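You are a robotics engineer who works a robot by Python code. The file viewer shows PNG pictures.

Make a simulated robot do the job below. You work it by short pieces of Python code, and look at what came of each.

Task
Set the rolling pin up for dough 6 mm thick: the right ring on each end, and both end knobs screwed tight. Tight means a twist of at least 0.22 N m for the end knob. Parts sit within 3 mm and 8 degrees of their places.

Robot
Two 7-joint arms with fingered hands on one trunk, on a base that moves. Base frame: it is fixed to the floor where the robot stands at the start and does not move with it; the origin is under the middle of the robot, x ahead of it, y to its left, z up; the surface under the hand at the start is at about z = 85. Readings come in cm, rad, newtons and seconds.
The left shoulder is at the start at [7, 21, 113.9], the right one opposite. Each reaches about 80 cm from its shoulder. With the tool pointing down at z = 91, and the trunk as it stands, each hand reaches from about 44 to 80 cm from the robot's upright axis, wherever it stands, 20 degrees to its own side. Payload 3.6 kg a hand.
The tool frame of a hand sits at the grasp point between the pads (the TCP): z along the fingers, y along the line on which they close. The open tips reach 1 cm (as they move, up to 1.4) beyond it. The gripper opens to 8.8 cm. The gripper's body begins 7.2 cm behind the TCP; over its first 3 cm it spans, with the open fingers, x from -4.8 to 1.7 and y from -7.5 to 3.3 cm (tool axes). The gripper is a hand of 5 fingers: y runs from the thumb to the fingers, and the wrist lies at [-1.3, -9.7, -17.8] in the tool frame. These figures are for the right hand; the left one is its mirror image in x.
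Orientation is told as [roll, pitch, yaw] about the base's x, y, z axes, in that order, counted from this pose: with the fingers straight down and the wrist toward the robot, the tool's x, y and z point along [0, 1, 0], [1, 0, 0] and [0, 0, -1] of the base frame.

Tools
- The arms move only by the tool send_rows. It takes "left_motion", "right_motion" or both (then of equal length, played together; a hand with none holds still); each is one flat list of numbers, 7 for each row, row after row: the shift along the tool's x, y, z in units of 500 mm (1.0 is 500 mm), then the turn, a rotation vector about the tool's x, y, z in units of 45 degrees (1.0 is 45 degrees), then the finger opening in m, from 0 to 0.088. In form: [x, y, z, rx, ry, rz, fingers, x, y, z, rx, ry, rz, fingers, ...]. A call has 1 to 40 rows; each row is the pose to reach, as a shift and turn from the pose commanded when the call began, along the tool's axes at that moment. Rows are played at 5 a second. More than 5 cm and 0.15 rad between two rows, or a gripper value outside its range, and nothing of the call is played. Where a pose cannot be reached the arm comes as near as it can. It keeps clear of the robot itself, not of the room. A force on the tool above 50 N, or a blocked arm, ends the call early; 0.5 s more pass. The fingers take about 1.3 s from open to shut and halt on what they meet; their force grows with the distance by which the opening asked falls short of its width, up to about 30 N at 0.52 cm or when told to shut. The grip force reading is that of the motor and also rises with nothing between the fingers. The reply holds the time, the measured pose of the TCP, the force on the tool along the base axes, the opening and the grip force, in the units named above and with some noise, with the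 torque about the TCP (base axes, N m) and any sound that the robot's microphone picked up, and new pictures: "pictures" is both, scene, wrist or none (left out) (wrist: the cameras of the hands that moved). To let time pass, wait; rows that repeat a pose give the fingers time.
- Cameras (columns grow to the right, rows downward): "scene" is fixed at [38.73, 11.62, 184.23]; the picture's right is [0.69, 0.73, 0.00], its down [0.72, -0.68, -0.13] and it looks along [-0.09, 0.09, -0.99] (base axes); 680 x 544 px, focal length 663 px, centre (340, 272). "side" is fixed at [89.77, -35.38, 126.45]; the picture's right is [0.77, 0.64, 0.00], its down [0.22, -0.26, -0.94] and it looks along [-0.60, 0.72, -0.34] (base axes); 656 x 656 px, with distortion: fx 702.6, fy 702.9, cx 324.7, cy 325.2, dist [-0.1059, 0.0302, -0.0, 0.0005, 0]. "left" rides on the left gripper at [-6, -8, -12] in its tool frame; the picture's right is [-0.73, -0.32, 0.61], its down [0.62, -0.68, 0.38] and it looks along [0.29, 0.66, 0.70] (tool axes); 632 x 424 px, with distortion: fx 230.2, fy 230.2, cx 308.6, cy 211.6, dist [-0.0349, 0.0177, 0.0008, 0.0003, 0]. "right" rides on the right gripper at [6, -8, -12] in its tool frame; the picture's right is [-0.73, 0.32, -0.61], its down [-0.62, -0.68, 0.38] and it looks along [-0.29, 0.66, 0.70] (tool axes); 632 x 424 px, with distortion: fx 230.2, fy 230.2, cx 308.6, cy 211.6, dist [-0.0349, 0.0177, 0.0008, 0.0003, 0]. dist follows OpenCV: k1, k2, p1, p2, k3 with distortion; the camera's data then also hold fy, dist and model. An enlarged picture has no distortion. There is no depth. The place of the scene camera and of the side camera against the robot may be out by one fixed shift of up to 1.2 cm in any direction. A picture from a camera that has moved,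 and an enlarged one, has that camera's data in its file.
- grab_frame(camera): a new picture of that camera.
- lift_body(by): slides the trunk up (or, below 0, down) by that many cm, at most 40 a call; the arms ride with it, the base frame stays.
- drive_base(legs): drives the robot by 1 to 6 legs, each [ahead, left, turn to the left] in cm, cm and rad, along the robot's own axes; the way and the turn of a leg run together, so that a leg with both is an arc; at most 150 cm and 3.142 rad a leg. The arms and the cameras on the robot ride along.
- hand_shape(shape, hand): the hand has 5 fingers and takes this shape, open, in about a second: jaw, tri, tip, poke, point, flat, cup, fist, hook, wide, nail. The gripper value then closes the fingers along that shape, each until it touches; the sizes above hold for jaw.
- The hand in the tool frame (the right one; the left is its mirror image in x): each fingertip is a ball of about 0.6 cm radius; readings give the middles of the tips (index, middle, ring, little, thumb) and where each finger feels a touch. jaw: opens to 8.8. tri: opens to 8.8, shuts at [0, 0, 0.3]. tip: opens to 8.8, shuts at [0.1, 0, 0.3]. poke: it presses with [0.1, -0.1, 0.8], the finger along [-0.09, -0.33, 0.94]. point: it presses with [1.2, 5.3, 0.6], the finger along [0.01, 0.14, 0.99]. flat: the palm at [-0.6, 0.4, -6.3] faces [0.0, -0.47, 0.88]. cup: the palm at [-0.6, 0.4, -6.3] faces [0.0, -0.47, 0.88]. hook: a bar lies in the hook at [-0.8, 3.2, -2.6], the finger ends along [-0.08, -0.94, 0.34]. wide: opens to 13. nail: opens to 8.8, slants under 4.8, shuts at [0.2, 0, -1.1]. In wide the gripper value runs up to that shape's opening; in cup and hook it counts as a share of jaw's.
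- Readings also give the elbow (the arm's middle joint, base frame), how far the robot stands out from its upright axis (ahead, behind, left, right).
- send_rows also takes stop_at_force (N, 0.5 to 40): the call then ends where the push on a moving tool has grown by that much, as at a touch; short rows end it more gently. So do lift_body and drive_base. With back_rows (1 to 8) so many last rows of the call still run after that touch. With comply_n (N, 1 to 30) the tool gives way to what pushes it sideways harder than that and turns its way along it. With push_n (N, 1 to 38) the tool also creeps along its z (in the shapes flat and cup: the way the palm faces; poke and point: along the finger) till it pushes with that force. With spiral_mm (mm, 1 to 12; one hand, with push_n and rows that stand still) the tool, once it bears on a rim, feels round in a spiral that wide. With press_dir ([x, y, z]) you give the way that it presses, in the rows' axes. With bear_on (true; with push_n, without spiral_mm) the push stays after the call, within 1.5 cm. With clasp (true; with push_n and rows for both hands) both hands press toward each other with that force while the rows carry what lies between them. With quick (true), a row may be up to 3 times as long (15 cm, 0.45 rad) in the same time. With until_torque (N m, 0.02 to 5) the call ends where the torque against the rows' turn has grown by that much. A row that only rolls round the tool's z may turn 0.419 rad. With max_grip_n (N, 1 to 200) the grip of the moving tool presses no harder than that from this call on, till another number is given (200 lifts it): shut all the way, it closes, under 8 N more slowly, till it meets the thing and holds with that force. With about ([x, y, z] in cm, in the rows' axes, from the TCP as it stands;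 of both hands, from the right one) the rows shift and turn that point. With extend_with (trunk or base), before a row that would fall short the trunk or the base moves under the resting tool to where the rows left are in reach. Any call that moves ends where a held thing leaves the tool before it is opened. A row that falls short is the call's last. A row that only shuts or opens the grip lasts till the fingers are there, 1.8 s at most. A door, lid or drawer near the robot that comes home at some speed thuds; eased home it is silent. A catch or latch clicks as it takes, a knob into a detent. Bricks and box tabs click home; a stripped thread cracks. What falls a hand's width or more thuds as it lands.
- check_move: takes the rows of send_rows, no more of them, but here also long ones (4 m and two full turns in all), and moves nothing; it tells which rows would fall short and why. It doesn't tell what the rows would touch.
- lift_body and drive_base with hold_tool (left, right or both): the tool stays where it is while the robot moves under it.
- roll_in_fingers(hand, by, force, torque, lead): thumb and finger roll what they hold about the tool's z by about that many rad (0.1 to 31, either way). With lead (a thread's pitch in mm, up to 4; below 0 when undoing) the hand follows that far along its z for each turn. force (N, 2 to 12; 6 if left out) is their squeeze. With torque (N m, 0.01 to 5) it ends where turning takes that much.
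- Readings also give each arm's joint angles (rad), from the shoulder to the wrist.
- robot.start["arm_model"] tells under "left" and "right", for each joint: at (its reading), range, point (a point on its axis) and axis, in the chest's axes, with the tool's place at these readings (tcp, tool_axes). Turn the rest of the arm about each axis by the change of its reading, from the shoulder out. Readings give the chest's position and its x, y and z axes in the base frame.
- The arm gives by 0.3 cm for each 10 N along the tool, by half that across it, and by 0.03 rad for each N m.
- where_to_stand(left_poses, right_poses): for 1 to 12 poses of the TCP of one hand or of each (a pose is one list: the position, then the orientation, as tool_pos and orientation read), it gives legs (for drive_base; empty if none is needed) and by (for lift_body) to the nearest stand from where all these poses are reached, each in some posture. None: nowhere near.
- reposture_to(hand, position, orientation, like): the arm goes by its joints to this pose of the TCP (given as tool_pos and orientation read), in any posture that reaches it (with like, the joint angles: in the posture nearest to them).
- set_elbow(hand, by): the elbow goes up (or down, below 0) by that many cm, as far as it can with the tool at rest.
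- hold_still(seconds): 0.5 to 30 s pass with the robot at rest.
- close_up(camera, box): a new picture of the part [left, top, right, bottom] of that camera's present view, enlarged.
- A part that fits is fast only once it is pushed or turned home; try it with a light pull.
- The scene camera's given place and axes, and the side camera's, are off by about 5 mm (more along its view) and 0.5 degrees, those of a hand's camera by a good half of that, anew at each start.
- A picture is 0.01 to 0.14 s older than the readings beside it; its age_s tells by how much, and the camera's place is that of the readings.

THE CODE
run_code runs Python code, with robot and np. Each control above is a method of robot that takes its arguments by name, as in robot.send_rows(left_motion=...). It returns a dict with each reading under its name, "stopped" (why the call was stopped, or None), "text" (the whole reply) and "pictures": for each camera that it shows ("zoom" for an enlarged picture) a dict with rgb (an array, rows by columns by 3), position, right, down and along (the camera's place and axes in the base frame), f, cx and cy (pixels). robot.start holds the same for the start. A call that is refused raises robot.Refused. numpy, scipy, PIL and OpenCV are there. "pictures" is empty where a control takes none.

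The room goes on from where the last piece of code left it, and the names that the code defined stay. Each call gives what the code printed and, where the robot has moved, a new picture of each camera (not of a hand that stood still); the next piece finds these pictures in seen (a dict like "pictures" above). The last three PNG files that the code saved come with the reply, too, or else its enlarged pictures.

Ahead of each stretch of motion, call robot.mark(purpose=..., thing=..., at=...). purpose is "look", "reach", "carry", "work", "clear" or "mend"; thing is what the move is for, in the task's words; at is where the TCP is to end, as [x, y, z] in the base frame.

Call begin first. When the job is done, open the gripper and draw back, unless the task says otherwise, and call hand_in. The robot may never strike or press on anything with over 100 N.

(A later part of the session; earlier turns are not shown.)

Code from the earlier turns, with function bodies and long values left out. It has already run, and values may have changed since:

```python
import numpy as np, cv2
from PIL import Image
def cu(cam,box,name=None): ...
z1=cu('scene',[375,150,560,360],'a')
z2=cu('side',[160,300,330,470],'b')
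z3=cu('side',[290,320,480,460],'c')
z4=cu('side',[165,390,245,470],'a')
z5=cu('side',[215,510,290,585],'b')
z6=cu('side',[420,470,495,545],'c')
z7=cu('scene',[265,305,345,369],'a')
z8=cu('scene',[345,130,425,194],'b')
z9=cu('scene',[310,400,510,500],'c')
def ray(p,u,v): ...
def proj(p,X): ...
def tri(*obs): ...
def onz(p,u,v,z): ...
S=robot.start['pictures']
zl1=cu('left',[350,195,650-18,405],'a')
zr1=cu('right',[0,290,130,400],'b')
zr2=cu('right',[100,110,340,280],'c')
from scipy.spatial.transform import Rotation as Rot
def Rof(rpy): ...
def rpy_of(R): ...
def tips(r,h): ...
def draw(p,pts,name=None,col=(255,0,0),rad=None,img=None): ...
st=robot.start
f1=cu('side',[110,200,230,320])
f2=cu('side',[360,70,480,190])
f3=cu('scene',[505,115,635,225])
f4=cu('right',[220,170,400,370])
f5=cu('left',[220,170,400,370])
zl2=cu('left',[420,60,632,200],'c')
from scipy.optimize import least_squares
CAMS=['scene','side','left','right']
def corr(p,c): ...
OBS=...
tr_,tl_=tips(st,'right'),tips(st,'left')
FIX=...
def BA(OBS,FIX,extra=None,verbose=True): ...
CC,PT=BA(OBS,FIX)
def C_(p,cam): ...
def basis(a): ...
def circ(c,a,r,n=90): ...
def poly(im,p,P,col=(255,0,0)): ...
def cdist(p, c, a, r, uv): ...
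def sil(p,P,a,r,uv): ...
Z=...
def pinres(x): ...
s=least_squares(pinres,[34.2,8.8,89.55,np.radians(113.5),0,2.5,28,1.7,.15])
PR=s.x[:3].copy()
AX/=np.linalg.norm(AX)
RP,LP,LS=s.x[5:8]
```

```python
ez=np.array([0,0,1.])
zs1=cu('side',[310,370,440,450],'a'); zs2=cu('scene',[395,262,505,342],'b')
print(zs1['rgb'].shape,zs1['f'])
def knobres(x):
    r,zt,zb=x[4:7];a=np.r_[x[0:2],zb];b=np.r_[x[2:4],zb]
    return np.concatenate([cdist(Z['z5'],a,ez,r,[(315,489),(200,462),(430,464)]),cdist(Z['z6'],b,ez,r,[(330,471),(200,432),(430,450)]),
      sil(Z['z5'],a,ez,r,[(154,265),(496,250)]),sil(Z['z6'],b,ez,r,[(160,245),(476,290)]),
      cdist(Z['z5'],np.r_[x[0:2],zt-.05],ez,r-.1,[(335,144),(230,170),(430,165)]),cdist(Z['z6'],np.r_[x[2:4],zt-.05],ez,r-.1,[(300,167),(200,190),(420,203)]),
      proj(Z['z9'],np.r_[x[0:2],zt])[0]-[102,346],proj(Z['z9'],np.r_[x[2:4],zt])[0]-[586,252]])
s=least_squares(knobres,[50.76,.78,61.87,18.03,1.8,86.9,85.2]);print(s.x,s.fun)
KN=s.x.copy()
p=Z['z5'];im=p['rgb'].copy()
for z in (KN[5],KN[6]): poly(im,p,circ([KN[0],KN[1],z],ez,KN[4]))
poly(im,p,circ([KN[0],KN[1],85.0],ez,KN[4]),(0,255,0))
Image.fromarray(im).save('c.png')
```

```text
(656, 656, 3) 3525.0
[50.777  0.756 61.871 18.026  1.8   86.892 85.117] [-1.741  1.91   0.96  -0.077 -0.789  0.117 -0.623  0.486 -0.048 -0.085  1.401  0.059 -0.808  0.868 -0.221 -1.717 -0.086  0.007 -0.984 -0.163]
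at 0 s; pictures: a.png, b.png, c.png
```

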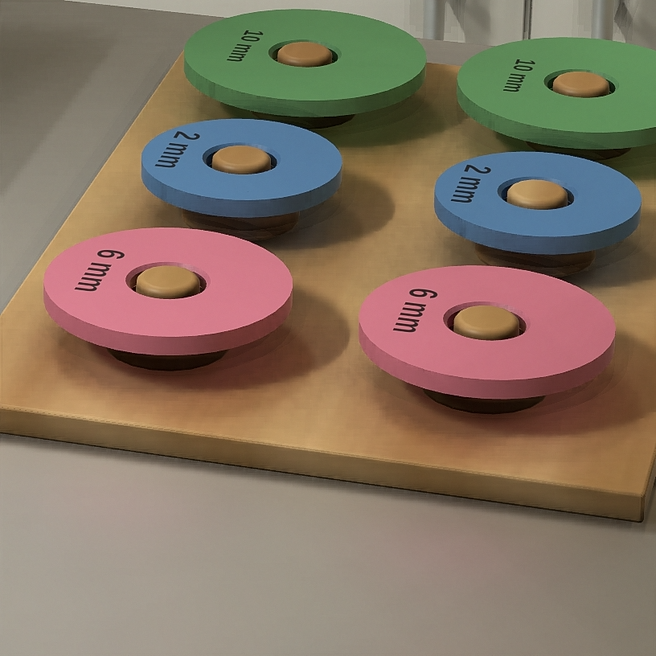

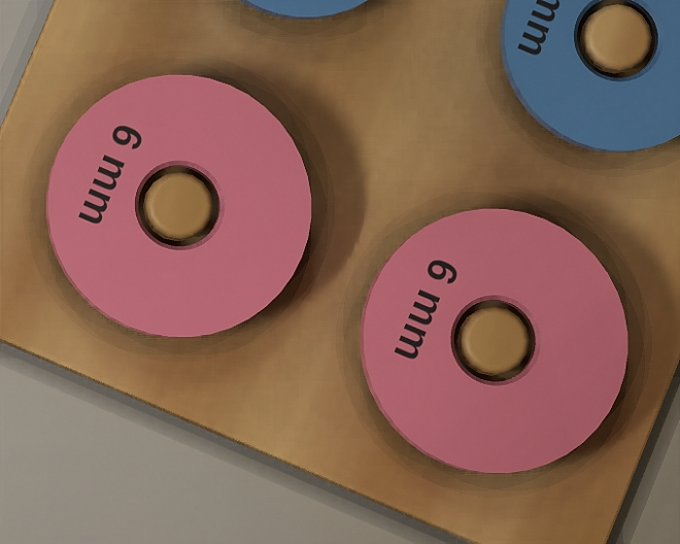

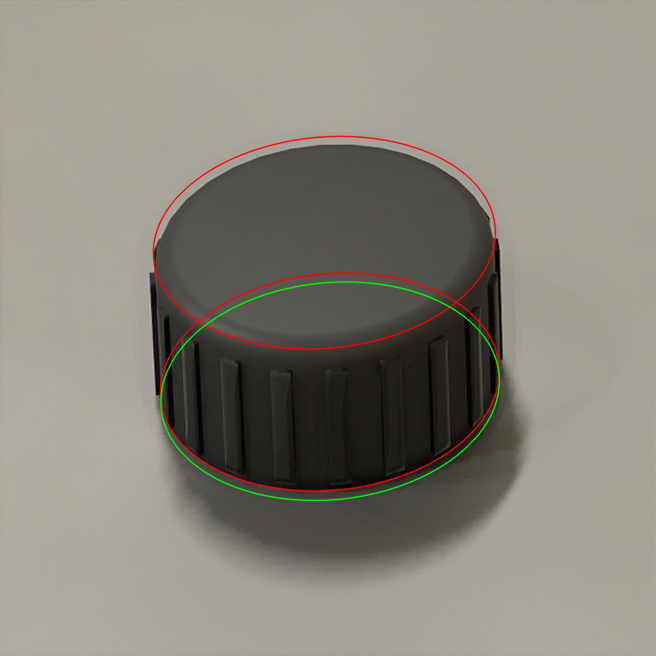

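```python
Z['zs1']=C_(zs1,'side');Z['zs2']=C_(zs2,'scene')
def ringres(x):
    r,zt,zb,rh=x[4:8];a=np.r_[x[0:2],zt];b=np.r_[x[2:4],zt];ab=np.r_[x[0:2],zb];bb=np.r_[x[2:4],zb]
    return np.concatenate([cdist(Z['zs1'],a,ez,r,[(160,227),(43,277),(293,283),(170,333)]),cdist(Z['zs1'],b,ez,r,[(485,265),(359,314),(616,325),(490,377)]),
     cdist(Z['zs1'],ab,ez,r,[(170,350)]),cdist(Z['zs1'],bb,ez,r,[(490,395)]),
     cdist(Z['zs2'],a,ez,r,[(180,74),(311.5,205),(180,336),(49,205)]),cdist(Z['zs2'],b,ez,r,[(496,208),(628,340),(496,472.5),(365,340)]),
     cdist(Z['zs2'],a,ez,rh,[(180,161),(224,205),(180,249.5),(135,205)]),cdist(Z['zs2'],b,ez,rh,[(496,295.5),(541,340),(496,385),(451,340)])])
s=least_squares(ringres,[40.57,27.1,47.9,30.2,3.1,87.6,87.1,1.05]);print(s.x,s.fun)
RG=s.x.copy()
AM=robot.start['arm_model']
def fk(h,q,full=False):
    m=AM[h];R=np.eye(3);t=np.zeros(3);pts=[];axs=[]
    for i in range(7):
        a=np.array(m['axis'][i]);a=a/np.linalg.norm(a);p=np.array(m['point'][i])
        pts.append(R@p+t);axs.append(R@a)
        Ri=Rot.from_rotvec(a*(q[i]-m['at'][i])).as_matrix()
        t=R@(p-Ri@p)+t;R=R@Ri
    P=R@np.array(m['tcp'])+t;Rt=R@np.array(m['tool_axes']).T
    return (P,Rt,np.array(pts),np.array(axs)) if full else (P,Rt)
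for h in('left','right'):
    P,Rt,pts,axs=fk(h,st[h+'_joint angles'],True)
    print(h,P+st['chest position'],st[h+'_tool_pos'],pts+st['chest position'],st[h+'_elbow'])
    print((pts-P)@Rt,axs@Rt)
print(st['text'])
```

```text
[40.585 27.138 47.929 30.3    3.084 87.64  87.202  1.046] [-1.654  1.637 -0.185 -1.126 -1.016  1.455 -0.489 -0.752 -0.509  0.498  0.329  0.614 -0.228 -0.983  0.502  0.379  0.08  -1.094 -0.614 -0.063  0.274 -0.113
 -0.278  0.482  0.249  0.056]
left [ 40.208  39.974 118.728] [40.47, 40.08, 118.56] [[  7.06   14.27  113.94 ]
 [  7.06   21.07  113.94 ]
 [  5.762  29.76  116.671]
 [  5.216  49.949 124.524]
 [ 13.675  48.865 129.275]
 [ 30.462  41.216 136.485]
 [ 33.783  41.226 132.106]] [5.33, 49.98, 124.63]
[[-25.696 -33.173   4.655]
 [-18.896 -33.171   4.662]
 [-10.203 -34.457   1.935]
 [  9.994 -34.969  -5.899]
 [  8.911 -26.495 -10.623]
 [  1.264  -9.688 -17.787]
 [  1.268  -6.381 -13.397]] [[-1.    -0.     0.   ]
 [-0.     0.903 -0.429]
 [-0.945  0.14   0.296]
 [ 0.325  0.492  0.807]
 [ 0.386 -0.849  0.362]
 [-0.918 -0.316  0.238]
 [-0.    -0.602 -0.799]]
right [ 45.014  -2.16  111.608] [45.2, -2.11, 111.4] [[  7.06  -14.2   113.9  ]
 [  7.06  -20.99  113.89 ]
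 [ 13.518 -25.112 118.989]
 [ 29.9   -32.182 131.281]
 [ 33.259 -23.022 131.767]
 [ 35.25   -3.471 129.354]
 [ 38.576  -3.455 124.968]] [29.72, -32.31, 131.26]
[[-12.06  -37.934  -2.493]
 [-18.85  -37.929  -2.503]
 [-22.952 -31.445  -7.587]
 [-29.973 -15.004 -19.829]
 [-20.809 -11.651 -20.273]
 [ -1.264  -9.686 -17.791]
 [ -1.259  -6.379 -13.392]] [[-1.     0.001 -0.002]
 [-0.001  0.617  0.787]
 [-0.446  0.704 -0.552]
 [ 0.16  -0.545 -0.823]
 [ 0.987  0.099  0.126]
 [-0.004  0.799 -0.602]
 [-0.     0.602  0.799]]
time_s: 0.0
left_tool_pos: [40.47, 40.08, 118.56]
left_orientation: [0.0, 0.002, 0.0]
left_contact_force: [0.4, -0.1, 0.0]
left_wrist_torque: [0.03, 0.0, -0.01]
left_opening: 8.79
left_grip_force: 0.0
left_shape: jaw
left_fingertips: [[-0.51, 4.94, 0.18], [0.9, 5.02, 0.38], [2.26, 5.0, -0.06], [3.6, 4.77, -1.57], [0.0, -5.08, 0.1]]
left_joint angles: [0.445, 1.904, 0.098, 1.957, 1.836, -1.347, 0.407]
left_elbow: [5.33, 49.98, 124.63]
right_tool_pos: [45.2, -2.11, 111.4]
right_orientation: [0.001, 0.002, -0.002]
right_contact_force: [0.6, -0.8, 0.0]
right_wrist_torque: [-0.05, 0.01, 0.01]
right_opening: 8.76
right_grip_force: 0.1
right_shape: jaw
right_fingertips: [[0.51, 4.96, 0.22], [-0.87, 4.99, 0.27], [-2.3, 4.98, -0.04], [-3.65, 4.8, -1.62], [0.08, -4.95, 0.08]]
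right_joint angles: [2.238, 0.464, -1.749, 2.026, 1.511, -1.41, 1.567]
right_elbow: [29.72, -32.31, 131.26]
trunk travel left (down, up): [-67.5, 26.5]
robot x, y, heading: [-0.09, -0.04, -0.006]
stands out: [51.5, 26.7, 57.3, 38.2]
chest position: [0.28, 0.18, 113.89]
chest axes: [[1.0, 0.0, -0.0019], [0.0, 1.0, -0.0012], [0.0019, 0.0012, 1.0]]
at 0 s; pictures: none, as the robot has not moved
```

```python
AX=np.array([AX[0],AX[1],0]);AX/=np.linalg.norm(AX);NN=np.array([AX[1],-AX[0],0]);PL=PR+AX*29.95
def rodr(a,th):
    K=np.array([[0,-a[2],a[1]],[a[2],0,-a[0]],[-a[1],a[0],0]]);return np.eye(3)+np.sin(th)*K+(1-np.cos(th))*K@K
AMn={h:dict(ax=np.array([np.array(a)/np.linalg.norm(a) for a in AM[h]['axis']]),pt=np.array(AM[h]['point']),at=np.array(AM[h]['at']),tcp=np.array(AM[h]['tcp']),R=np.array(AM[h]['tool_axes']).T,rg=np.array(AM[h]['range'])) for h in AM}
def fk(h,q):
    m=AMn[h];R=np.eye(3);t=np.zeros(3);pts=np.zeros((7,3));axs=np.zeros((7,3))
    for i in range(7):
        a=m['ax'][i];p=m['pt'][i];pts[i]=R@p+t;axs[i]=R@a
        Ri=rodr(a,q[i]-m['at'][i]);t=R@(p-Ri@p)+t;R=R@Ri
    return R@m['tcp']+t,R@m['R'],pts,axs
def logR(R):
    w=np.array([R[2,1]-R[1,2],R[0,2]-R[2,0],R[1,0]-R[0,1]])/2;s=np.linalg.norm(w);c=(np.trace(R)-1)/2
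    return w*(np.arctan2(s,c)/s if s>1e-9 else 1)
def ik(h,P,R,q0,base=(0,0,0,113.9),it=60,ns=True):
    Rb=rodr(ez,base[2]);Pc=Rb.T@(np.array(P)-[base[0],base[1],base[3]]);Rc=Rb.T@R
    rg=AMn[h]['rg'];q=np.array(q0,float)
    for k in range(it):
        p,r,pts,axs=fk(h,q);e=np.r_[(Pc-p)/30,logR(Rc@r.T)]
        J=np.r_[np.cross(axs,p-pts).T/30,axs.T]
        Ji=J.T@np.linalg.inv(J@J.T+1e-3*np.eye(6));dq=Ji@e
        if ns and k<it-12:
            g=np.exp(-(q-rg[:,0])/.2)-np.exp(-(rg[:,1]-q)/.2)
            dq+=(np.eye(7)-Ji@J)@g*.3
        n=np.abs(dq).max()
        if n>.4:dq*=.4/n
        q=np.clip(q+dq,rg[:,0],rg[:,1])
    p,r,pts,axs=fk(h,q);err=np.linalg.norm(np.r_[(Pc-p),30*logR(Rc@r.T)])
    mg=np.minimum(q-rg[:,0],rg[:,1]-q)
    return q,err,mg.min(),Rb@pts[3]+[base[0],base[1],base[3]]
def Rend(h,psi,tilt=0):
    z=AX if h=='right' else -AX
    y=-(np.cos(psi)*ez-np.sin(psi)*NN);R=np.stack([np.cross(y,z),y,z],1)
    return rodr(np.cross(ez,z),tilt)@R
Q0={h:np.array(st[h+'_joint angles']) for h in AM}
SEEDS={h:[Q0[h],np.array([.6,.8,-.5,1.5,1.2,-.6,1.]),np.array([.3,.5,0,1.6,0,0,0]),np.array([1.,1.,-1,1.5,-1,.6,-1])] for h in AM}
def best(h,P,R,base):
    rs=[ik(h,P,R,q,base) for q in SEEDS[h]];ok=[r for r in rs if r[1]<.2]
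    return max(ok,key=lambda r:r[2]) if ok else min(rs,key=lambda r:r[1])
for h,E,sg in(('right',PR,-1),('left',PL,1)):
    for psi in(-60,-30,0,30,60,90):
        q,e,m,el=best(h,E+sg*AX*2,Rend(h,np.radians(psi)),(0,0,0,113.9));print(h,psi,q,round(e,2),round(m,2),el)
```

```text
right -60 [ 1.463  0.328 -2.027  1.451 -0.245  1.278 -0.873] 0.0 0.14 [ 36.359 -28.57  109.473]
right -30 [ 1.375  0.499 -1.809  1.705 -0.69   1.001 -0.964] 0.0 0.41 [ 34.404 -33.359 107.765]
right 0 [ 1.168  0.638 -1.577  1.93  -1.211  0.806 -1.012] 0.0 0.58 [ 31.053 -37.096 103.581]
right 30 [ 0.633  0.646 -1.074  2.075  1.383 -0.85   1.916] 0.0 0.44 [ 23.322 -37.569  93.734]
right 60 [ 1.019  0.768 -1.688  2.094  0.802 -0.095  2.171] 0.0 0.42 [ 27.118 -40.399 101.02 ]
right 90 [ 0.636  0.733 -1.376  1.982  0.162  0.168  2.17 ] 0.0 0.53 [ 21.939 -39.557  94.371]
left -60 [-0.193  1.907 -0.971  1.709 -0.083  1.414 -1.63 ] 2.88 0.0 [  9.884  50.63  121.384]
left -30 [ 0.293  1.997 -1.371  1.885 -0.144  1.173 -1.983] 0.0 0.24 [  4.406  49.987 123.803]
left 0 [ 0.738  2.103 -1.739  2.019 -0.174  0.906 -2.387] 0.0 0.46 [ -2.395  48.767 123.332]
left 30 [ 1.382  2.32  -2.136  2.075 -0.421  0.814 -2.638] 0.0 0.25 [-12.273  45.012 116.008]
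left 60 [-0.961  0.286  0.988  2.035  2.143 -1.223  0.507] 0.0 0.19 [-15.841  31.895  96.153]
left 90 [-1.061  0.384  0.798  1.911 -0.5    1.095  2.799] 0.0 0.09 [-16.353  34.342  98.67 ]
at 0 s; pictures: none, as the robot has not moved
```

```python
robot.mark(purpose='reach',thing='6 mm ring',at=[40.6,27.1,87.7])
r=robot.hand_shape(shape='tri',hand='right')
print(r['text'])
g1=cu('side',[60,110,240,310]); draw(C_(g1,'side'),tips(r,'right'),'a',rad=.6)
g2=cu('scene',[190,400,370,544]); draw(C_(g2,'scene'),tips(r,'right'),'b',rad=.6)
```

```text
time_s: 0.9
left_tool_pos: [40.46, 40.05, 118.58]
left_orientation: [0.0, 0.002, 0.0]
left_contact_force: [0.0, 0.0, 0.0]
left_wrist_torque: [0.0, 0.01, 0.05]
left_opening: 8.79
left_grip_force: 0.0
left_shape: jaw
left_fingertips: [[-0.51, 4.94, 0.18], [0.9, 5.02, 0.38], [2.26, 5.0, -0.06], [3.6, 4.77, -1.57], [0.0, -5.08, 0.1]]
left_joint angles: [0.443, 1.906, 0.099, 1.957, 1.838, -1.347, 0.407]
left_elbow: [5.33, 49.98, 124.63]
right_tool_pos: [45.23, -2.11, 111.4]
right_orientation: [-0.001, 0.002, -0.002]
right_contact_force: [0.1, -0.2, 0.3]
right_wrist_torque: [0.03, 0.0, 0.02]
right_opening: 8.65
right_grip_force: 0.0
right_shape: tri
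right_fingertips: [[0.76, 4.87, 0.22], [-0.69, 5.0, 0.26], [-2.05, -0.7, -4.18], [-3.11, -0.77, -4.71], [0.08, -4.95, 0.08]]
right_joint angles: [2.236, 0.464, -1.749, 2.025, 1.511, -1.412, 1.566]
right_elbow: [29.72, -32.31, 131.26]
trunk travel left (down, up): [-67.5, 26.5]
robot x, y, heading: [-0.09, -0.04, -0.006]
stands out: [51.6, 26.7, 57.3, 38.2]
chest position: [0.28, 0.18, 113.89]
chest axes: [[1.0, 0.0, -0.0019], [0.0, 1.0, -0.0013], [0.0019, 0.0013, 1.0]]
at 1 s; pictures: scene, side, a.png, b.png
```

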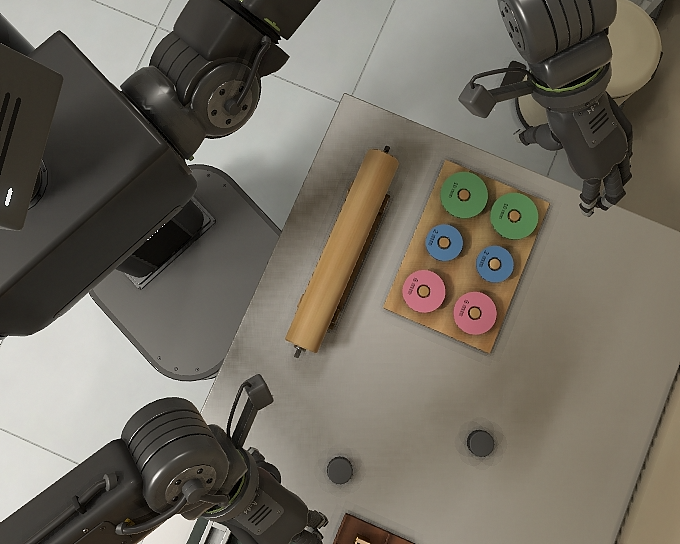

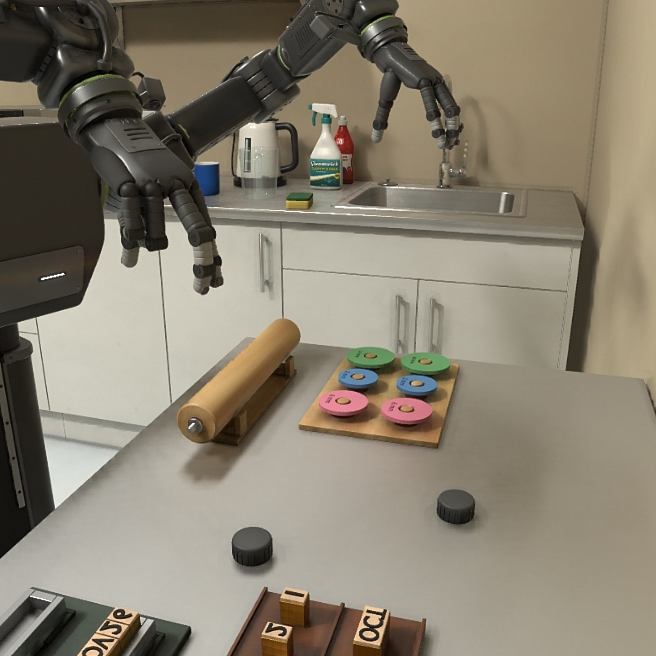

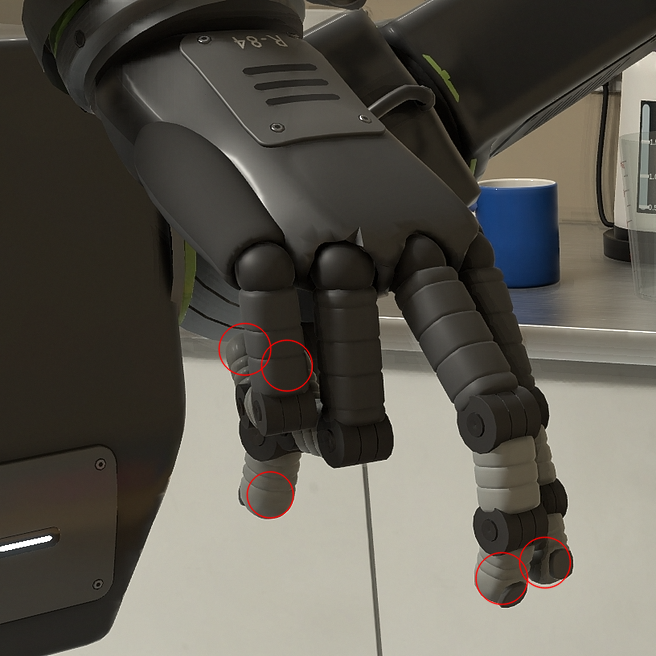

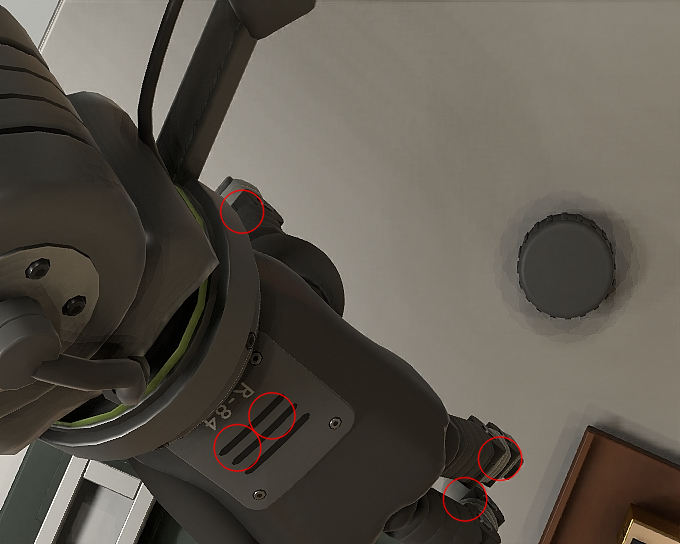

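```python
Pt=np.array(r['right_tool_pos']);Rt=Rof(r['right_orientation'])
def onx(p,u,v,x,Pt=Pt,Rt=Rt):
    o,d=ray(p,u,v);o=(o-Pt)@Rt;d=d@Rt;return o+d*(x-o[0])/d[0]
G1=C_(g1,'side')
for n,uv,xs in(('litMCP',(265,267),(-3.7,-4.0)),('litPIP',(283,412),(-3.3,-3.7)),('ringMCP',(343,268),(-2.2,-2.6)),('ringPIP',(360,443),(-2.1,-2.5)),('midMCP',(422,258),(-.5,-.9)),('midPIP',(500,418),(-.6,-.9)),('midDIP',(508,528),(-.7,)),('idxMCP',(474,252),(.9,1.2))):
    print(n,[onx(G1,*uv,x) for x in xs])
# left hand (jaw) seen by both fixed cameras
Pl=np.array(st['left_tool_pos']);Rl=Rof(st['left_orientation']);F2=C_(f2,'side');F3=C_(f3,'scene')
for n,a,b in(('idxPIP',(398,253),(433,413)),('idxDIP',(423,350),(421,456)),('midPIP',(499,234),(572,408)),('thumbIP',(113,310),(125,110))):
    X,e=tri((F2,*a),(F3,*b));print(n,(X-Pl)@Rl,e)
print(onx(F2,355,80,-1.1,Pl,Rl))
g3=cu('side',[20,50,200,230],'a'); g4=cu('scene',[445,0,645,160],'b');g5=cu('side',[290,0,470,180],'c')
```

```text
litMCP [array([-3.7  ,  1.167, -6.858]), array([-4.   ,  1.598, -6.936])]
litPIP [array([-3.3  ,  0.787, -3.476]), array([-3.7  ,  1.359, -3.624])]
ringMCP [array([-2.2  ,  1.962, -6.745]), array([-2.6  ,  2.499, -6.845])]
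ringPIP [array([-2.1  ,  1.956, -2.718]), array([-2.5  ,  2.491, -2.87 ])]
midMCP [array([-0.5  ,  2.639, -6.845]), array([-0.9  ,  3.141, -6.939])]
midPIP [array([-0.6  ,  5.158, -3.517]), array([-0.9  ,  5.512, -3.619])]
midDIP [array([-0.7  ,  5.342, -1.001])]
idxMCP [array([ 0.9  ,  2.795, -6.842]), array([ 1.2  ,  2.436, -6.774])]
idxPIP [-0.931  3.838 -3.056] [0.025, 0.025]
idxDIP [-0.785  4.5   -0.987] [0.004, 0.004]
midPIP [ 0.821  5.47  -3.489] [0.127, 0.127]
thumbIP [-0.162 -4.478 -1.399] [0.06, 0.06]
[-1.1    2.575 -6.672]
at 1 s; pictures: a.png, b.png, c.png
```

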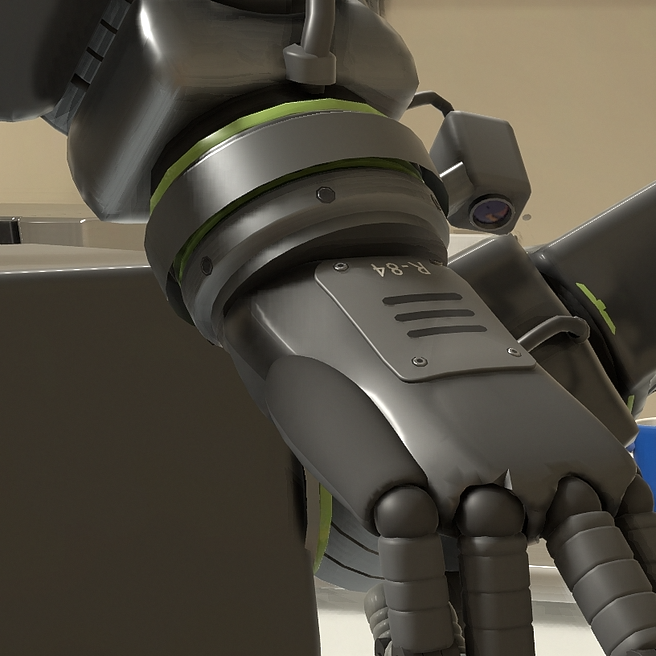

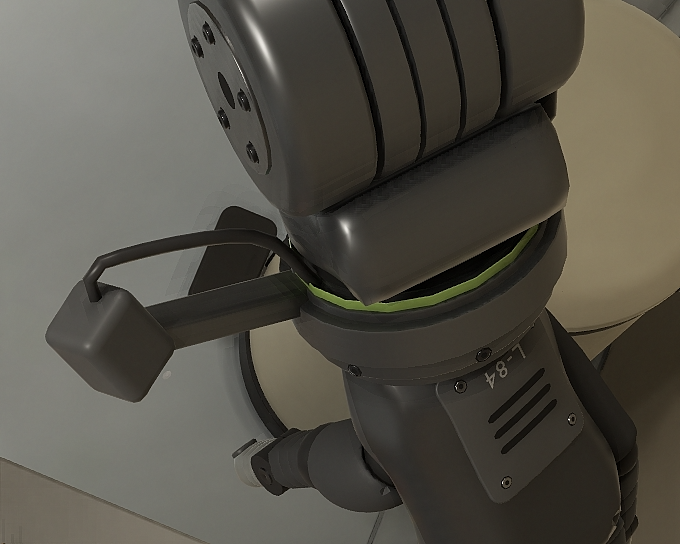

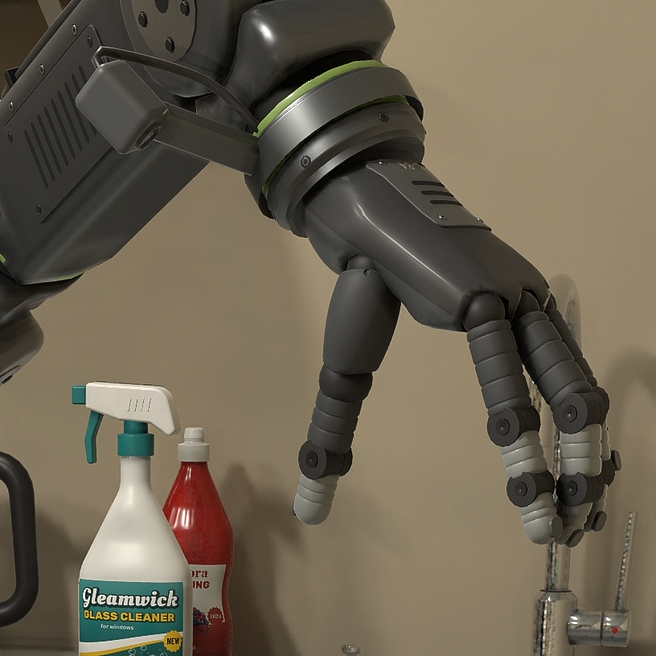

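```python
PC=(PR+PL)/2
def pf(X): X=np.array(X)-PC; return np.array([X@NN,X@AX,X[2]+PC[2]]) if X.ndim==1 else np.stack([X@NN,X@AX,X[:,2]+PC[2]],1)
def wf(n,t,z): return np.array([*(PC+n*NN+t*AX)[:2],z])
SR=C_(S['right'],'right');SS=C_(S['scene'],'scene');SD=C_(S['side'],'side')
print('PC',PC,NN,AX)
print('green tray',[pf(onz(SR,u,v,85.5)) for u,v in((265,274),(254,372),(337,366))])
print('frame',[pf(onz(SR,u,v,87.5)) for u,v in((277,283),(274,359),(335,357))])
print('side green',[pf(onz(SD,u,v,85.5)) for u,v in((33,587),(191,627))],[pf(tri((SD,*a),(SR,*b))[0]) for a,b in(((37,590),(274,359)),)])
print('brown',[pf(onz(SR,u,v,85.8)) for u,v in((249,182),(239,246))],pf(tri((SD,294,594),(SR,262,226))[0]))
print('table',[pf(onz(SS,u,v,85)) for u,v in((344.5,93.5),(203,410),(680,232))],[pf(onz(SR,u,v,85)) for u,v in((387,393),(376,295))])
print('posts',[pf(tri((Z['z4'],*a),(Z['z7'],*b))[0]) for a,b in(((613,222),(597,156)),)],pf(onz(Z['z2'],517,215,88.4)),pf(onz(Z['z2'],503,294,85.7)),pf(onz(Z['z2'],312,520,85.7)),pf(onz(Z['z2'],302,560,85.0)),pf(onz(Z['z2'],527,283,85.0)))
print('things',pf(np.array([[*RG[:2],87.4],[*RG[2:4],87.4],[*KN[:2],86],[*KN[2:4],86],[0,0,0]])))
print('base outline',[onz(SS,u,v,25) for u,v in((200,166),(245,195),(280,235),(215,376),(165,372),(90,293))])
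g6=cu('side',[0,540,200,656],'a');g7=cu('right',[235,255,395,385],'b')
```

```text
PC [28.324 22.518 89.54 ] [0.918 0.396 0.   ] [-0.396  0.918  0.   ]
green tray [array([ 10.993, -39.724,  85.5  ]), array([ -3.838, -39.466,  85.5  ]), array([ -3.868, -56.682,  85.5  ])]
frame [array([  9.276, -41.205,  87.5  ]), array([ -2.107, -41.622,  87.5  ]), array([ -2.221, -54.381,  87.5  ])]
side green [array([ -3.962, -39.261,  85.5  ]), array([ 10.912, -39.284,  85.5  ])] [array([ -1.873, -41.425,  87.545])]
brown [array([ 28.747, -33.893,  85.8  ]), array([ 14.928, -34.001,  85.8  ])] [ 18.588 -36.643  88.558]
table [array([-9.678, 23.28 , 85.   ]), array([ -9.605, -29.008,  85.   ]), array([45.417, 23.366, 85.   ])] [array([ -9.528, -71.585,  85.   ]), array([ 10.734, -71.946,  85.   ])]
posts [array([  3.113, -10.031,  88.427])] [ 3.093  9.689 88.4  ] [ 2.914  8.494 85.7  ] [ 2.804 -9.463 85.7  ] [  2.964 -10.703  85.   ] [ 2.936 11.22  85.   ]
things [[ 13.088  -0.616  87.4  ]
 [ 21.085  -0.622  87.4  ]
 [ 11.994 -28.877  86.   ]
 [ 29.023 -17.416  86.   ]
 [-34.927  -9.454   0.   ]]
base outline [array([-17.935,  18.985,  25.   ]), array([-4.998, 22.109, 25.   ]), array([ 8.133, 21.597, 25.   ]), array([ 22.411, -12.416,  25.   ]), array([ 13.636, -20.345,  25.   ]), array([-12.658, -20.977,  25.   ])]
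at 1 s; pictures: a.png, b.png
```

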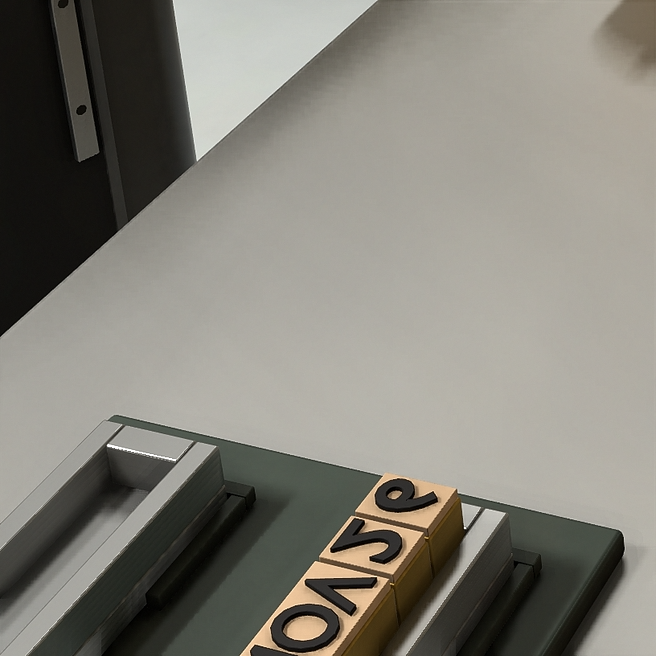

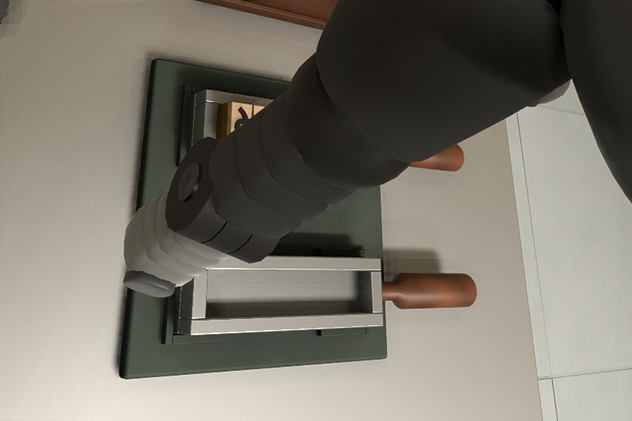

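```python
rad=np.radians
def Rdown(yaw_pin):
    y=np.cos(yaw_pin)*NN+np.sin(yaw_pin)*AX;z=-ez;return np.stack([np.cross(y,z),y,z],1)
def tiltY(h,a):  # turn about tool y; lifts the little-finger side / hand body at the pin's end
    return rodr(np.array([0,1.,0]),-a if h=='right' else a)
for h in('right','left'):
    R=Rend(h,rad(60))@tiltY(h,rad(15));print(h,'tool z',R[:,2])
def poses(yawRk=10,yawLk=-45,yawLr=-20):
    return {'right':{
     'ring':(wf(13.1,-.6,87.65),Rdown(rad(45))@tiltY('right',rad(15))),
     'mount':(wf(0,-16,89.5),Rend('right',rad(62))@tiltY('right',rad(15))),
     'knob':(wf(12,-28.9,86.4),Rdown(rad(yawRk))),
     'scr0':(wf(0,-17,89.5),Rend('right',rad(0))),'scr1':(wf(0,-17,89.5),Rend('right',rad(-40))),
     'hold':(wf(0,-2,89.7),Rdown(0))},
    'left':{
     'hold':(wf(0,3,89.7),Rdown(0)),
     'ring':(wf(21.1,-.6,87.65),Rdown(rad(yawLr))@tiltY('left',rad(15))),
     'mount':(wf(0,16,89.5),Rend('left',rad(62))@tiltY('left',rad(15))),
     'knob':(wf(29,-17.4,86.4),Rdown(rad(yawLk))),
     'scr0':(wf(0,17,89.5),Rend('left',rad(-25))),'scr1':(wf(0,17,89.5),Rend('left',rad(15)))}}
HP=np.arctan2(NN[1],NN[0])
def bpose(n,t,hd,z): P=wf(n,t,0);return (P[0],P[1],HP+rad(hd),z)
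def evalb(b,PS,show=False):
    out={}
    for h in PS:
        for k,(P,R) in PS[h].items():
            q,e,m,el=ik(h,P,R,Q0[h],b,it=45)
            out[h[0]+k]=round(m if e<.3 else -e,2)
            if show: print(h,k,q,round(e,2),round(m,2),pf(el))
    return out
PS=poses()
import time;t0=time.time()
for b in((-34.9,-9.5,-23.3,113.9),(-42,-9.5,-23.3,113.9),(-42,-5,-10,113.9),(-45,-5,-10,113.9),(-45,0,-10,113.9),(-45,0,0,113.9),(-42,0,-15,113.9),(-42,0,-15,120),(-45,0,-15,120),(-40,0,-10,122),(-45,0,-10,108)):
    print(b,evalb(bpose(*b),PS))
print(time.time()-t0)
```

```text
right tool z [-0.502  0.836 -0.224]
left tool z [ 0.264 -0.938 -0.224]
(-34.9, -9.5, -23.3, 113.9) {'rring': np.float64(0.1), 'rmount': np.float64(0.4), 'rknob': np.float64(0.58), 'rscr0': np.float64(0.58), 'rscr1': np.float64(0.27), 'rhold': np.float64(0.0), 'lhold': np.float64(-29.88), 'lring': np.float64(0.25), 'lmount': np.float64(0.12), 'lknob': np.float64(-4.15), 'lscr0': np.float64(0.17), 'lscr1': np.float64(0.27)}
(-42, -9.5, -23.3, 113.9) {'rring': np.float64(-1.57), 'rmount': np.float64(0.39), 'rknob': np.float64(0.65), 'rscr0': np.float64(0.58), 'rscr1': np.float64(0.1), 'rhold': np.float64(0.03), 'lhold': np.float64(-7.32), 'lring': np.float64(0.17), 'lmount': np.float64(0.28), 'lknob': np.float64(-12.87), 'lscr0': np.float64(0.11), 'lscr1': np.float64(0.36)}
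(-42, -5, -10, 113.9) {'rring': np.float64(0.42), 'rmount': np.float64(0.32), 'rknob': np.float64(0.64), 'rscr0': np.float64(0.62), 'rscr1': np.float64(0.15), 'rhold': np.float64(0.31), 'lhold': np.float64(0.04), 'lring': np.float64(-9.47), 'lmount': np.float64(0.19), 'lknob': np.float64(-31.07), 'lscr0': np.float64(0.12), 'lscr1': np.float64(0.23)}
(-45, -5, -10, 113.9) {'rring': np.float64(0.38), 'rmount': np.float64(0.61), 'rknob': np.float64(0.65), 'rscr0': np.float64(0.56), 'rscr1': np.float64(0.08), 'rhold': np.float64(0.33), 'lhold': np.float64(0.07), 'lring': np.float64(-12.19), 'lmount': np.float64(0.03), 'lknob': np.float64(-29.64), 'lscr0': np.float64(0.02), 'lscr1': np.float64(0.25)}
(-45, 0, -10, 113.9) {'rring': np.float64(0.52), 'rmount': np.float64(0.66), 'rknob': np.float64(0.66), 'rscr0': np.float64(0.46), 'rscr1': np.float64(0.0), 'rhold': np.float64(0.35), 'lhold': np.float64(-1.28), 'lring': np.float64(-18.11), 'lmount': np.float64(0.03), 'lknob': np.float64(-40.6), 'lscr0': np.float64(0.0), 'lscr1': np.float64(0.52)}
(-45, 0, 0, 113.9) {'rring': np.float64(0.62), 'rmount': np.float64(0.53), 'rknob': np.float64(0.66), 'rscr0': np.float64(0.5), 'rscr1': np.float64(0.06), 'rhold': np.float64(0.3), 'lhold': np.float64(-10.57), 'lring': np.float64(-29.26), 'lmount': np.float64(0.53), 'lknob': np.float64(-50.04), 'lscr0': np.float64(-8.52), 'lscr1': np.float64(-6.19)}
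(-42, 0, -15, 113.9) {'rring': np.float64(0.45), 'rmount': np.float64(0.61), 'rknob': np.float64(0.66), 'rscr0': np.float64(0.48), 'rscr1': np.float64(0.02), 'rhold': np.float64(0.34), 'lhold': np.float64(0.0), 'lring': np.float64(-9.76), 'lmount': np.float64(0.22), 'lknob': np.float64(-30.24), 'lscr0': np.float64(0.33), 'lscr1': np.float64(0.3)}
(-42, 0, -15, 120) {'rring': np.float64(0.43), 'rmount': np.float64(0.75), 'rknob': np.float64(0.65), 'rscr0': np.float64(0.5), 'rscr1': np.float64(0.02), 'rhold': np.float64(0.29), 'lhold': np.float64(-5.46), 'lring': np.float64(-16.01), 'lmount': np.float64(-12.37), 'lknob': np.float64(-31.46), 'lscr0': np.float64(-1.91), 'lscr1': np.float64(0.07)}
(-45, 0, -15, 120) {'rring': np.float64(0.37), 'rmount': np.float64(0.73), 'rknob': np.float64(0.66), 'rscr0': np.float64(0.44), 'rscr1': np.float64(-1.91), 'rhold': np.float64(0.31), 'lhold': np.float64(-4.11), 'lring': np.float64(-18.12), 'lmount': np.float64(-19.84), 'lknob': np.float64(-31.69), 'lscr0': np.float64(-6.44), 'lscr1': np.float64(0.16)}
(-40, 0, -10, 122) {'rring': np.float64(0.56), 'rmount': np.float64(0.37), 'rknob': np.float64(0.64), 'rscr0': np.float64(0.59), 'rscr1': np.float64(0.11), 'rhold': np.float64(0.23), 'lhold': np.float64(-12.43), 'lring': np.float64(-22.01), 'lmount': np.float64(0.46), 'lknob': np.float64(-41.36), 'lscr0': np.float64(-9.48), 'lscr1': np.float64(0.32)}
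(-45, 0, -10, 108) {'rring': np.float64(0.53), 'rmount': np.float64(0.57), 'rknob': np.float64(0.64), 'rscr0': np.float64(0.42), 'rscr1': np.float64(-0.86), 'rhold': np.float64(0.39), 'lhold': np.float64(0.0), 'lring': np.float64(-14.05), 'lmount': np.float64(0.34), 'lknob': np.float64(-38.12), 'lscr0': np.float64(0.11), 'lscr1': np.float64(0.41)}
3.0381698608398438
at 1 s; pictures: none, as the robot has not moved
```

```python
QN=np.array([1.5,.6,-1.5,1.7,1.2,-.9,1.3]);QS=np.array([1.2,.6,-1.6,1.9,-1.2,.8,-1.0])
def evalb(b,PS,show=False,seeds=(QN,QS)):
    out={}
    for h in PS:
        for k,(P,R) in PS[h].items():
            rs=[ik(h,P,R,s,b,it=45) for s in seeds]
            out[h[0]+k]='/'.join('%.2f'%(m if e<.3 else -e) for q,e,m,el in rs)
            if show:
                for q,e,m,el in rs: print(h,k,q,round(e,2),round(m,2),pf(el))
    return ' '.join(k+' '+v for k,v in out.items())
for b in((-34.9,-9.5,-23.3,113.9),(-42,-5,-10,113.9),(-42,-3,-15,113.9),(-42,0,-15,113.9),(-40,0,-15,113.9),(-40,0,-5,113.9),(-38,0,0,113.9),(-42,-3,-5,113.9),(-42,-3,-15,120),(-42,-3,-15,108)):
    print(b,evalb(bpose(*b),PS))
```

```text
(-34.9, -9.5, -23.3, 113.9) rring 0.10/0.09 rmount 0.40/0.40 rknob 0.51/0.55 rscr0 0.58/0.58 rscr1 0.26/0.33 rhold 0.00/-0.32 lhold -21.80/-21.38 lring 0.20/0.21 lmount 0.39/0.01 lknob 0.65/0.45 lscr0 0.17/0.26 lscr1 0.27/0.35
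(-42, -5, -10, 113.9) rring 0.44/0.41 rmount 0.49/0.49 rknob 0.57/0.61 rscr0 0.54/0.58 rscr1 0.15/0.21 rhold 0.31/0.30 lhold 0.04/0.04 lring 0.39/0.42 lmount 0.19/0.11 lknob -0.65/-13.49 lscr0 0.19/0.19 lscr1 0.28/0.54
(-42, -3, -15, 113.9) rring 0.38/0.35 rmount 0.58/0.58 rknob 0.60/0.65 rscr0 0.48/0.52 rscr1 0.08/0.14 rhold 0.30/0.30 lhold 0.00/0.00 lring 0.36/0.38 lmount 0.23/0.16 lknob 0.43/-8.68 lscr0 0.27/0.27 lscr1 0.32/0.47
(-42, 0, -15, 113.9) rring 0.47/0.43 rmount 0.61/0.61 rknob 0.63/0.56 rscr0 0.43/0.47 rscr1 0.02/0.08 rhold 0.34/0.35 lhold 0.06/0.06 lring 0.36/0.38 lmount 0.31/0.16 lknob -1.27/-6.09 lscr0 0.32/0.34 lscr1 0.34/0.40
(-40, 0, -15, 113.9) rring 0.49/0.46 rmount 0.54/0.54 rknob 0.61/0.61 rscr0 0.46/0.49 rscr1 0.06/0.13 rhold 0.33/0.34 lhold 0.00/0.00 lring 0.33/0.35 lmount 0.26/0.17 lknob 0.43/-3.92 lscr0 0.32/0.38 lscr1 0.34/0.34
(-40, 0, -5, 113.9) rring 0.51/0.57 rmount 0.41/0.41 rknob 0.59/0.62 rscr0 0.52/0.55 rscr1 0.12/0.17 rhold 0.30/0.30 lhold 0.14/0.14 lring 0.38/0.41 lmount 0.20/0.08 lknob -4.85/-9.57 lscr0 0.30/0.32 lscr1 0.42/0.42
(-38, 0, 0, 113.9) rring 0.46/0.50 rmount 0.30/0.30 rknob 0.50/0.50 rscr0 0.46/0.46 rscr1 0.17/0.20 rhold 0.17/0.17 lhold 0.14/0.14 lring 0.38/0.41 lmount 0.31/0.31 lknob -4.30/-10.78 lscr0 0.31/0.33 lscr1 0.40/0.40
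(-42, -3, -5, 113.9) rring 0.53/0.58 rmount 0.45/0.45 rknob 0.57/0.61 rscr0 0.54/0.58 rscr1 0.14/0.20 rhold 0.31/0.32 lhold 0.14/0.14 lring 0.41/0.44 lmount 0.08/-0.54 lknob -5.11/-15.34 lscr0 0.21/0.22 lscr1 0.43/0.54
(-42, -3, -15, 120) rring 0.36/0.33 rmount 0.72/0.71 rknob 0.68/0.67 rscr0 0.50/0.55 rscr1 0.08/0.14 rhold 0.27/0.28 lhold 0.05/0.06 lring 0.39/0.43 lmount 0.52/-9.10 lknob -1.26/-13.29 lscr0 0.27/0.33 lscr1 0.08/0.60
(-42, -3, -15, 108) rring 0.39/0.36 rmount 0.49/0.49 rknob 0.54/0.59 rscr0 0.45/0.48 rscr1 0.05/0.12 rhold 0.33/0.33 lhold -1.51/-1.51 lring 0.34/0.36 lmount 0.27/0.27 lknob 0.52/-5.64 lscr0 0.18/0.19 lscr1 0.38/0.38
at 1 s; pictures: none, as the robot has not moved
```

```python
def Rhold(h,beta,lean):  # beta>0: hand comes more from the robot's side; lean: from its own side
    R=rodr(AX,-beta)@Rdown(0)
    return R@rodr(np.array([0,1.,0]),lean if h=='right' else -lean)
print(Rhold('right',rad(15),rad(15))[:,2]@np.stack([NN,AX,ez],1),Rhold('left',rad(15),rad(15))[:,2]@np.stack([NN,AX,ez],1))
for b in((-34.9,-9.5,-23.3,113.9),(-40,-2,-18,113.9),(-38,0,-18,113.9)):
    B=bpose(*b);print(b)
    for h,t in(('left',3),('right',-3)):
        for lean in(0,15,30):
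            print(h,lean,['%.2f'%(m if e<.3 else -e) for beta in(-30,-15,0,15) for q,e,m,el in[ik(h,wf(0,t,89.7),Rhold(h,rad(beta),rad(lean)),QN,B,it=45)]])
    for nm,P in(('k2',wf(29,-17.4,86.4)),('k1',wf(12,-28.9,86.4))):
        print(nm,['%.2f'%(m if e<.3 else -e) for yw in(-15,-30,-45,-60,-75) for q,e,m,el in[ik('left',P,Rdown(rad(yw)),QN,B,it=60)]])
    for nm,P in(('k2',wf(29,-17.4,86.4)),):
        print('right',nm,['%.2f'%(m if e<.3 else -e) for yw in(0,30,60) for q,e,m,el in[ik('right',P,Rdown(rad(yw)),QN,B,it=60)]])
```

```text
[ 0.25   0.259 -0.933] [ 0.25  -0.259 -0.933]
(-34.9, -9.5, -23.3, 113.9)
left 0 ['-4.14', '-12.34', '-21.80', '-18.89']
left 15 ['-5.39', '-15.91', '-31.58', '-39.67']
left 30 ['-5.29', '-13.92', '-20.84', '-19.86']
right 0 ['0.06', '0.06', '0.02', '-2.42']
right 15 ['0.22', '0.23', '0.19', '0.08']
right 30 ['0.38', '0.40', '0.32', '0.10']
k2 ['0.43', '0.55', '0.66', '0.70', '0.62']
k1 ['0.29', '0.36', '0.45', '0.56', '0.66']
right k2 ['0.09', '0.07', '-5.99']
(-40, -2, -18, 113.9)
left 0 ['0.23', '0.05', '-4.09', '-8.70']
left 15 ['0.16', '-0.47', '-7.63', '-6.62']
left 30 ['0.11', '-2.07', '-8.45', '-11.05']
right 0 ['0.31', '0.34', '0.31', '0.15']
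right 15 ['0.46', '0.48', '0.38', '0.17']
right 30 ['0.54', '0.51', '0.37', '0.29']
k2 ['0.50', '0.61', '0.65', '0.61', '-0.33']
k1 ['0.32', '0.42', '0.51', '0.56', '0.56']
right k2 ['-0.38', '-3.70', '-6.67']
(-38, 0, -18, 113.9)
left 0 ['0.19', '0.03', '-4.81', '-6.68']
left 15 ['0.11', '-2.59', '-9.44', '-7.03']
left 30 ['0.05', '-5.08', '-11.35', '-13.18']
right 0 ['0.38', '0.40', '0.33', '0.14']
right 15 ['0.48', '0.47', '0.31', '0.14']
right 30 ['0.54', '0.41', '0.27', '0.20']
k2 ['0.48', '0.58', '0.64', '0.62', '0.45']
k1 ['0.26', '0.36', '0.45', '0.50', '0.51']
right k2 ['0.36', '0.16', '-5.26']
at 1 s; pictures: none, as the robot has not moved
```

```python
def poses2():
    return {'right':{
     'ring':(wf(13.1,-.6,87.65),Rdown(rad(45))@tiltY('right',rad(15))),
     'mount':(wf(0,-16,89.5),Rend('right',rad(62))@tiltY('right',rad(15))),
     'knob':(wf(12,-28.9,86.4),Rdown(rad(30))),
     'scr0':(wf(0,-17,89.5),Rend('right',rad(10))),'scr1':(wf(0,-17,89.5),Rend('right',rad(-30))),
     'hold':(wf(0,0,89.7),Rhold('right',rad(-15),0))},
    'left':{
     'hold':(wf(0,-1,89.7),Rhold('left',rad(-22),0)),
     'ring':(wf(21.1,-.6,87.65),Rdown(rad(-40))@tiltY('left',rad(15))),
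     'mount':(wf(0,16,89.5),Rend('left',rad(62))@tiltY('left',rad(15))),
     'knob':(wf(30.5,-19,86.4),Rdown(rad(-35))),
     'scr0':(wf(0,17,89.5),Rend('left',rad(-20))),'scr1':(wf(0,17,89.5),Rend('left',rad(20)))}}
PS=poses2()
def score(b):
    B=bpose(*b);out={}
    for h in PS:
        for k,(P,R) in PS[h].items():
            q,e,m,el=ik(h,P,R,QS if 'scr' in k else QN,B,it=36)
            out[h[0]+k]=m if e<.3 else -e/10
    return out
res=[]
import itertools
for b in itertools.product((-39,-42,-45),(-6,-3,0),(-18,-12,-6),(113.9,)):
    o=score(b);res.append((min(o.values()),b,o))
res.sort(key=lambda x:-x[0])
for m,b,o in res[:8]: print(round(m,2),b,' '.join('%s %.2f'%kv for kv in o.items()))
```

```text
0.24 (-39, -3, -12, 113.9) rring 0.48 rmount 0.43 rknob 0.69 rscr0 0.56 rscr1 0.29 rhold 0.32 lhold 0.24 lring 0.48 lmount 0.24 lknob 0.34 lscr0 0.37 lscr1 0.38
0.21 (-42, -3, -18, 113.9) rring 0.31 rmount 0.63 rknob 0.68 rscr0 0.59 rscr1 0.21 rhold 0.23 lhold 0.25 lring 0.50 lmount 0.36 lknob 0.35 lscr0 0.35 lscr1 0.44
0.21 (-39, 0, -18, 113.9) rring 0.44 rmount 0.55 rknob 0.69 rscr0 0.57 rscr1 0.21 rhold 0.32 lhold 0.21 lring 0.44 lmount 0.22 lknob 0.47 lscr0 0.47 lscr1 0.29
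0.18 (-39, -6, -12, 113.9) rring 0.39 rmount 0.41 rknob 0.67 rscr0 0.53 rscr1 0.34 rhold 0.24 lhold 0.18 lring 0.50 lmount 0.25 lknob 0.50 lscr0 0.29 lscr1 0.45
0.15 (-39, -3, -18, 113.9) rring 0.35 rmount 0.51 rknob 0.69 rscr0 0.63 rscr1 0.26 rhold 0.23 lhold 0.15 lring 0.45 lmount 0.29 lknob 0.61 lscr0 0.40 lscr1 0.36
0.15 (-42, -6, -18, 113.9) rring 0.22 rmount 0.60 rknob 0.68 rscr0 0.64 rscr1 0.26 rhold 0.15 lhold 0.20 lring 0.52 lmount 0.27 lknob 0.60 lscr0 0.28 lscr1 0.51
0.15 (-39, -6, -6, 113.9) rring 0.47 rmount 0.33 rknob 0.66 rscr0 0.45 rscr1 0.37 rhold 0.33 lhold 0.27 lring 0.53 lmount 0.18 lknob 0.15 lscr0 0.25 lscr1 0.48
0.1 (-39, -6, -18, 113.9) rring 0.27 rmount 0.49 rknob 0.68 rscr0 0.62 rscr1 0.31 rhold 0.15 lhold 0.10 lring 0.47 lmount 0.36 lknob 0.64 lscr0 0.33 lscr1 0.43
at 1 s; pictures: none, as the robot has not moved
```

```python
B=bpose(-40.5,-2.5,-14,113.9);print(B,score((-40.5,-2.5,-14,113.9)))
th=B[2];V=np.array([[np.sin(th),-(1-np.cos(th))],[1-np.cos(th),np.sin(th)]])/th
al=np.linalg.solve(V,np.array(B[:2]));print(al)
rp=np.array(st['right_tool_pos']);robot.mark(purpose='reach',thing='rolling pin',at=list(map(float,rodr(ez,th)@rp+[B[0],B[1],0])))
r=robot.drive_base(legs=[[float(al[0]),float(al[1]),float(th)]])
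print(r['text'])
```

```text
(np.float64(-7.871686441043797), np.float64(4.177279012320721), np.float64(0.16301627619783382), 113.9) {'rring': np.float64(0.43672212197738086), 'rmount': np.float64(0.5162667870672342), 'rknob': np.float64(0.6898196130948626), 'rscr0': np.float64(0.6319828051535649), 'rscr1': np.float64(0.25422762212650496), 'rhold': np.float64(0.31014405794321537), 'lhold': np.float64(0.2685701755294989), 'lring': np.float64(0.4936690092914868), 'lmount': np.float64(0.22374294568476394), 'lknob': np.float64(0.15901086666684142), 'lscr0': np.float64(0.3663268591316702), 'lscr1': np.float64(0.4004123000559643)}
[-7.514  4.81 ]
time_s: 3.0
left_tool_pos: [25.24, 50.35, 118.49]
left_orientation: [-0.006, 0.001, 0.165]
left_contact_force: [0.2, -0.3, 0.0]
left_wrist_torque: [-0.01, -0.02, -0.01]
left_opening: 8.79
left_grip_force: 0.1
left_shape: jaw
left_fingertips: [[-0.51, 4.94, 0.18], [0.9, 5.02, 0.38], [2.26, 5.0, -0.06], [3.6, 4.77, -1.57], [0.0, -5.08, 0.1]]
left_joint angles: [0.447, 1.904, 0.098, 1.957, 1.838, -1.349, 0.407]
left_elbow: [-11.21, 54.24, 124.49]
right_tool_pos: [36.86, 9.47, 111.43]
right_orientation: [-0.001, 0.002, 0.162]
right_contact_force: [-0.1, -0.3, 0.8]
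right_wrist_torque: [0.0, 0.01, 0.01]
right_opening: 8.65
right_grip_force: 0.1
right_shape: tri
right_fingertips: [[0.76, 4.87, 0.22], [-0.69, 5.0, 0.26], [-2.02, -0.65, -4.66], [-3.13, -0.69, -5.16], [0.08, -4.95, 0.08]]
right_joint angles: [2.236, 0.463, -1.749, 2.025, 1.511, -1.412, 1.567]
right_elbow: [26.96, -22.77, 131.38]
trunk travel left (down, up): [-67.5, 26.5]
robot x, y, heading: [-7.5, 4.17, 0.17]
stands out: [51.5, 26.7, 57.4, 38.1]
chest position: [-7.86, 4.36, 113.93]
chest axes: [[0.9864, 0.1646, -0.0017], [-0.1646, 0.9864, -0.0016], [0.0014, 0.0019, 1.0]]
at 3 s; pictures: scene, right, left, side
```

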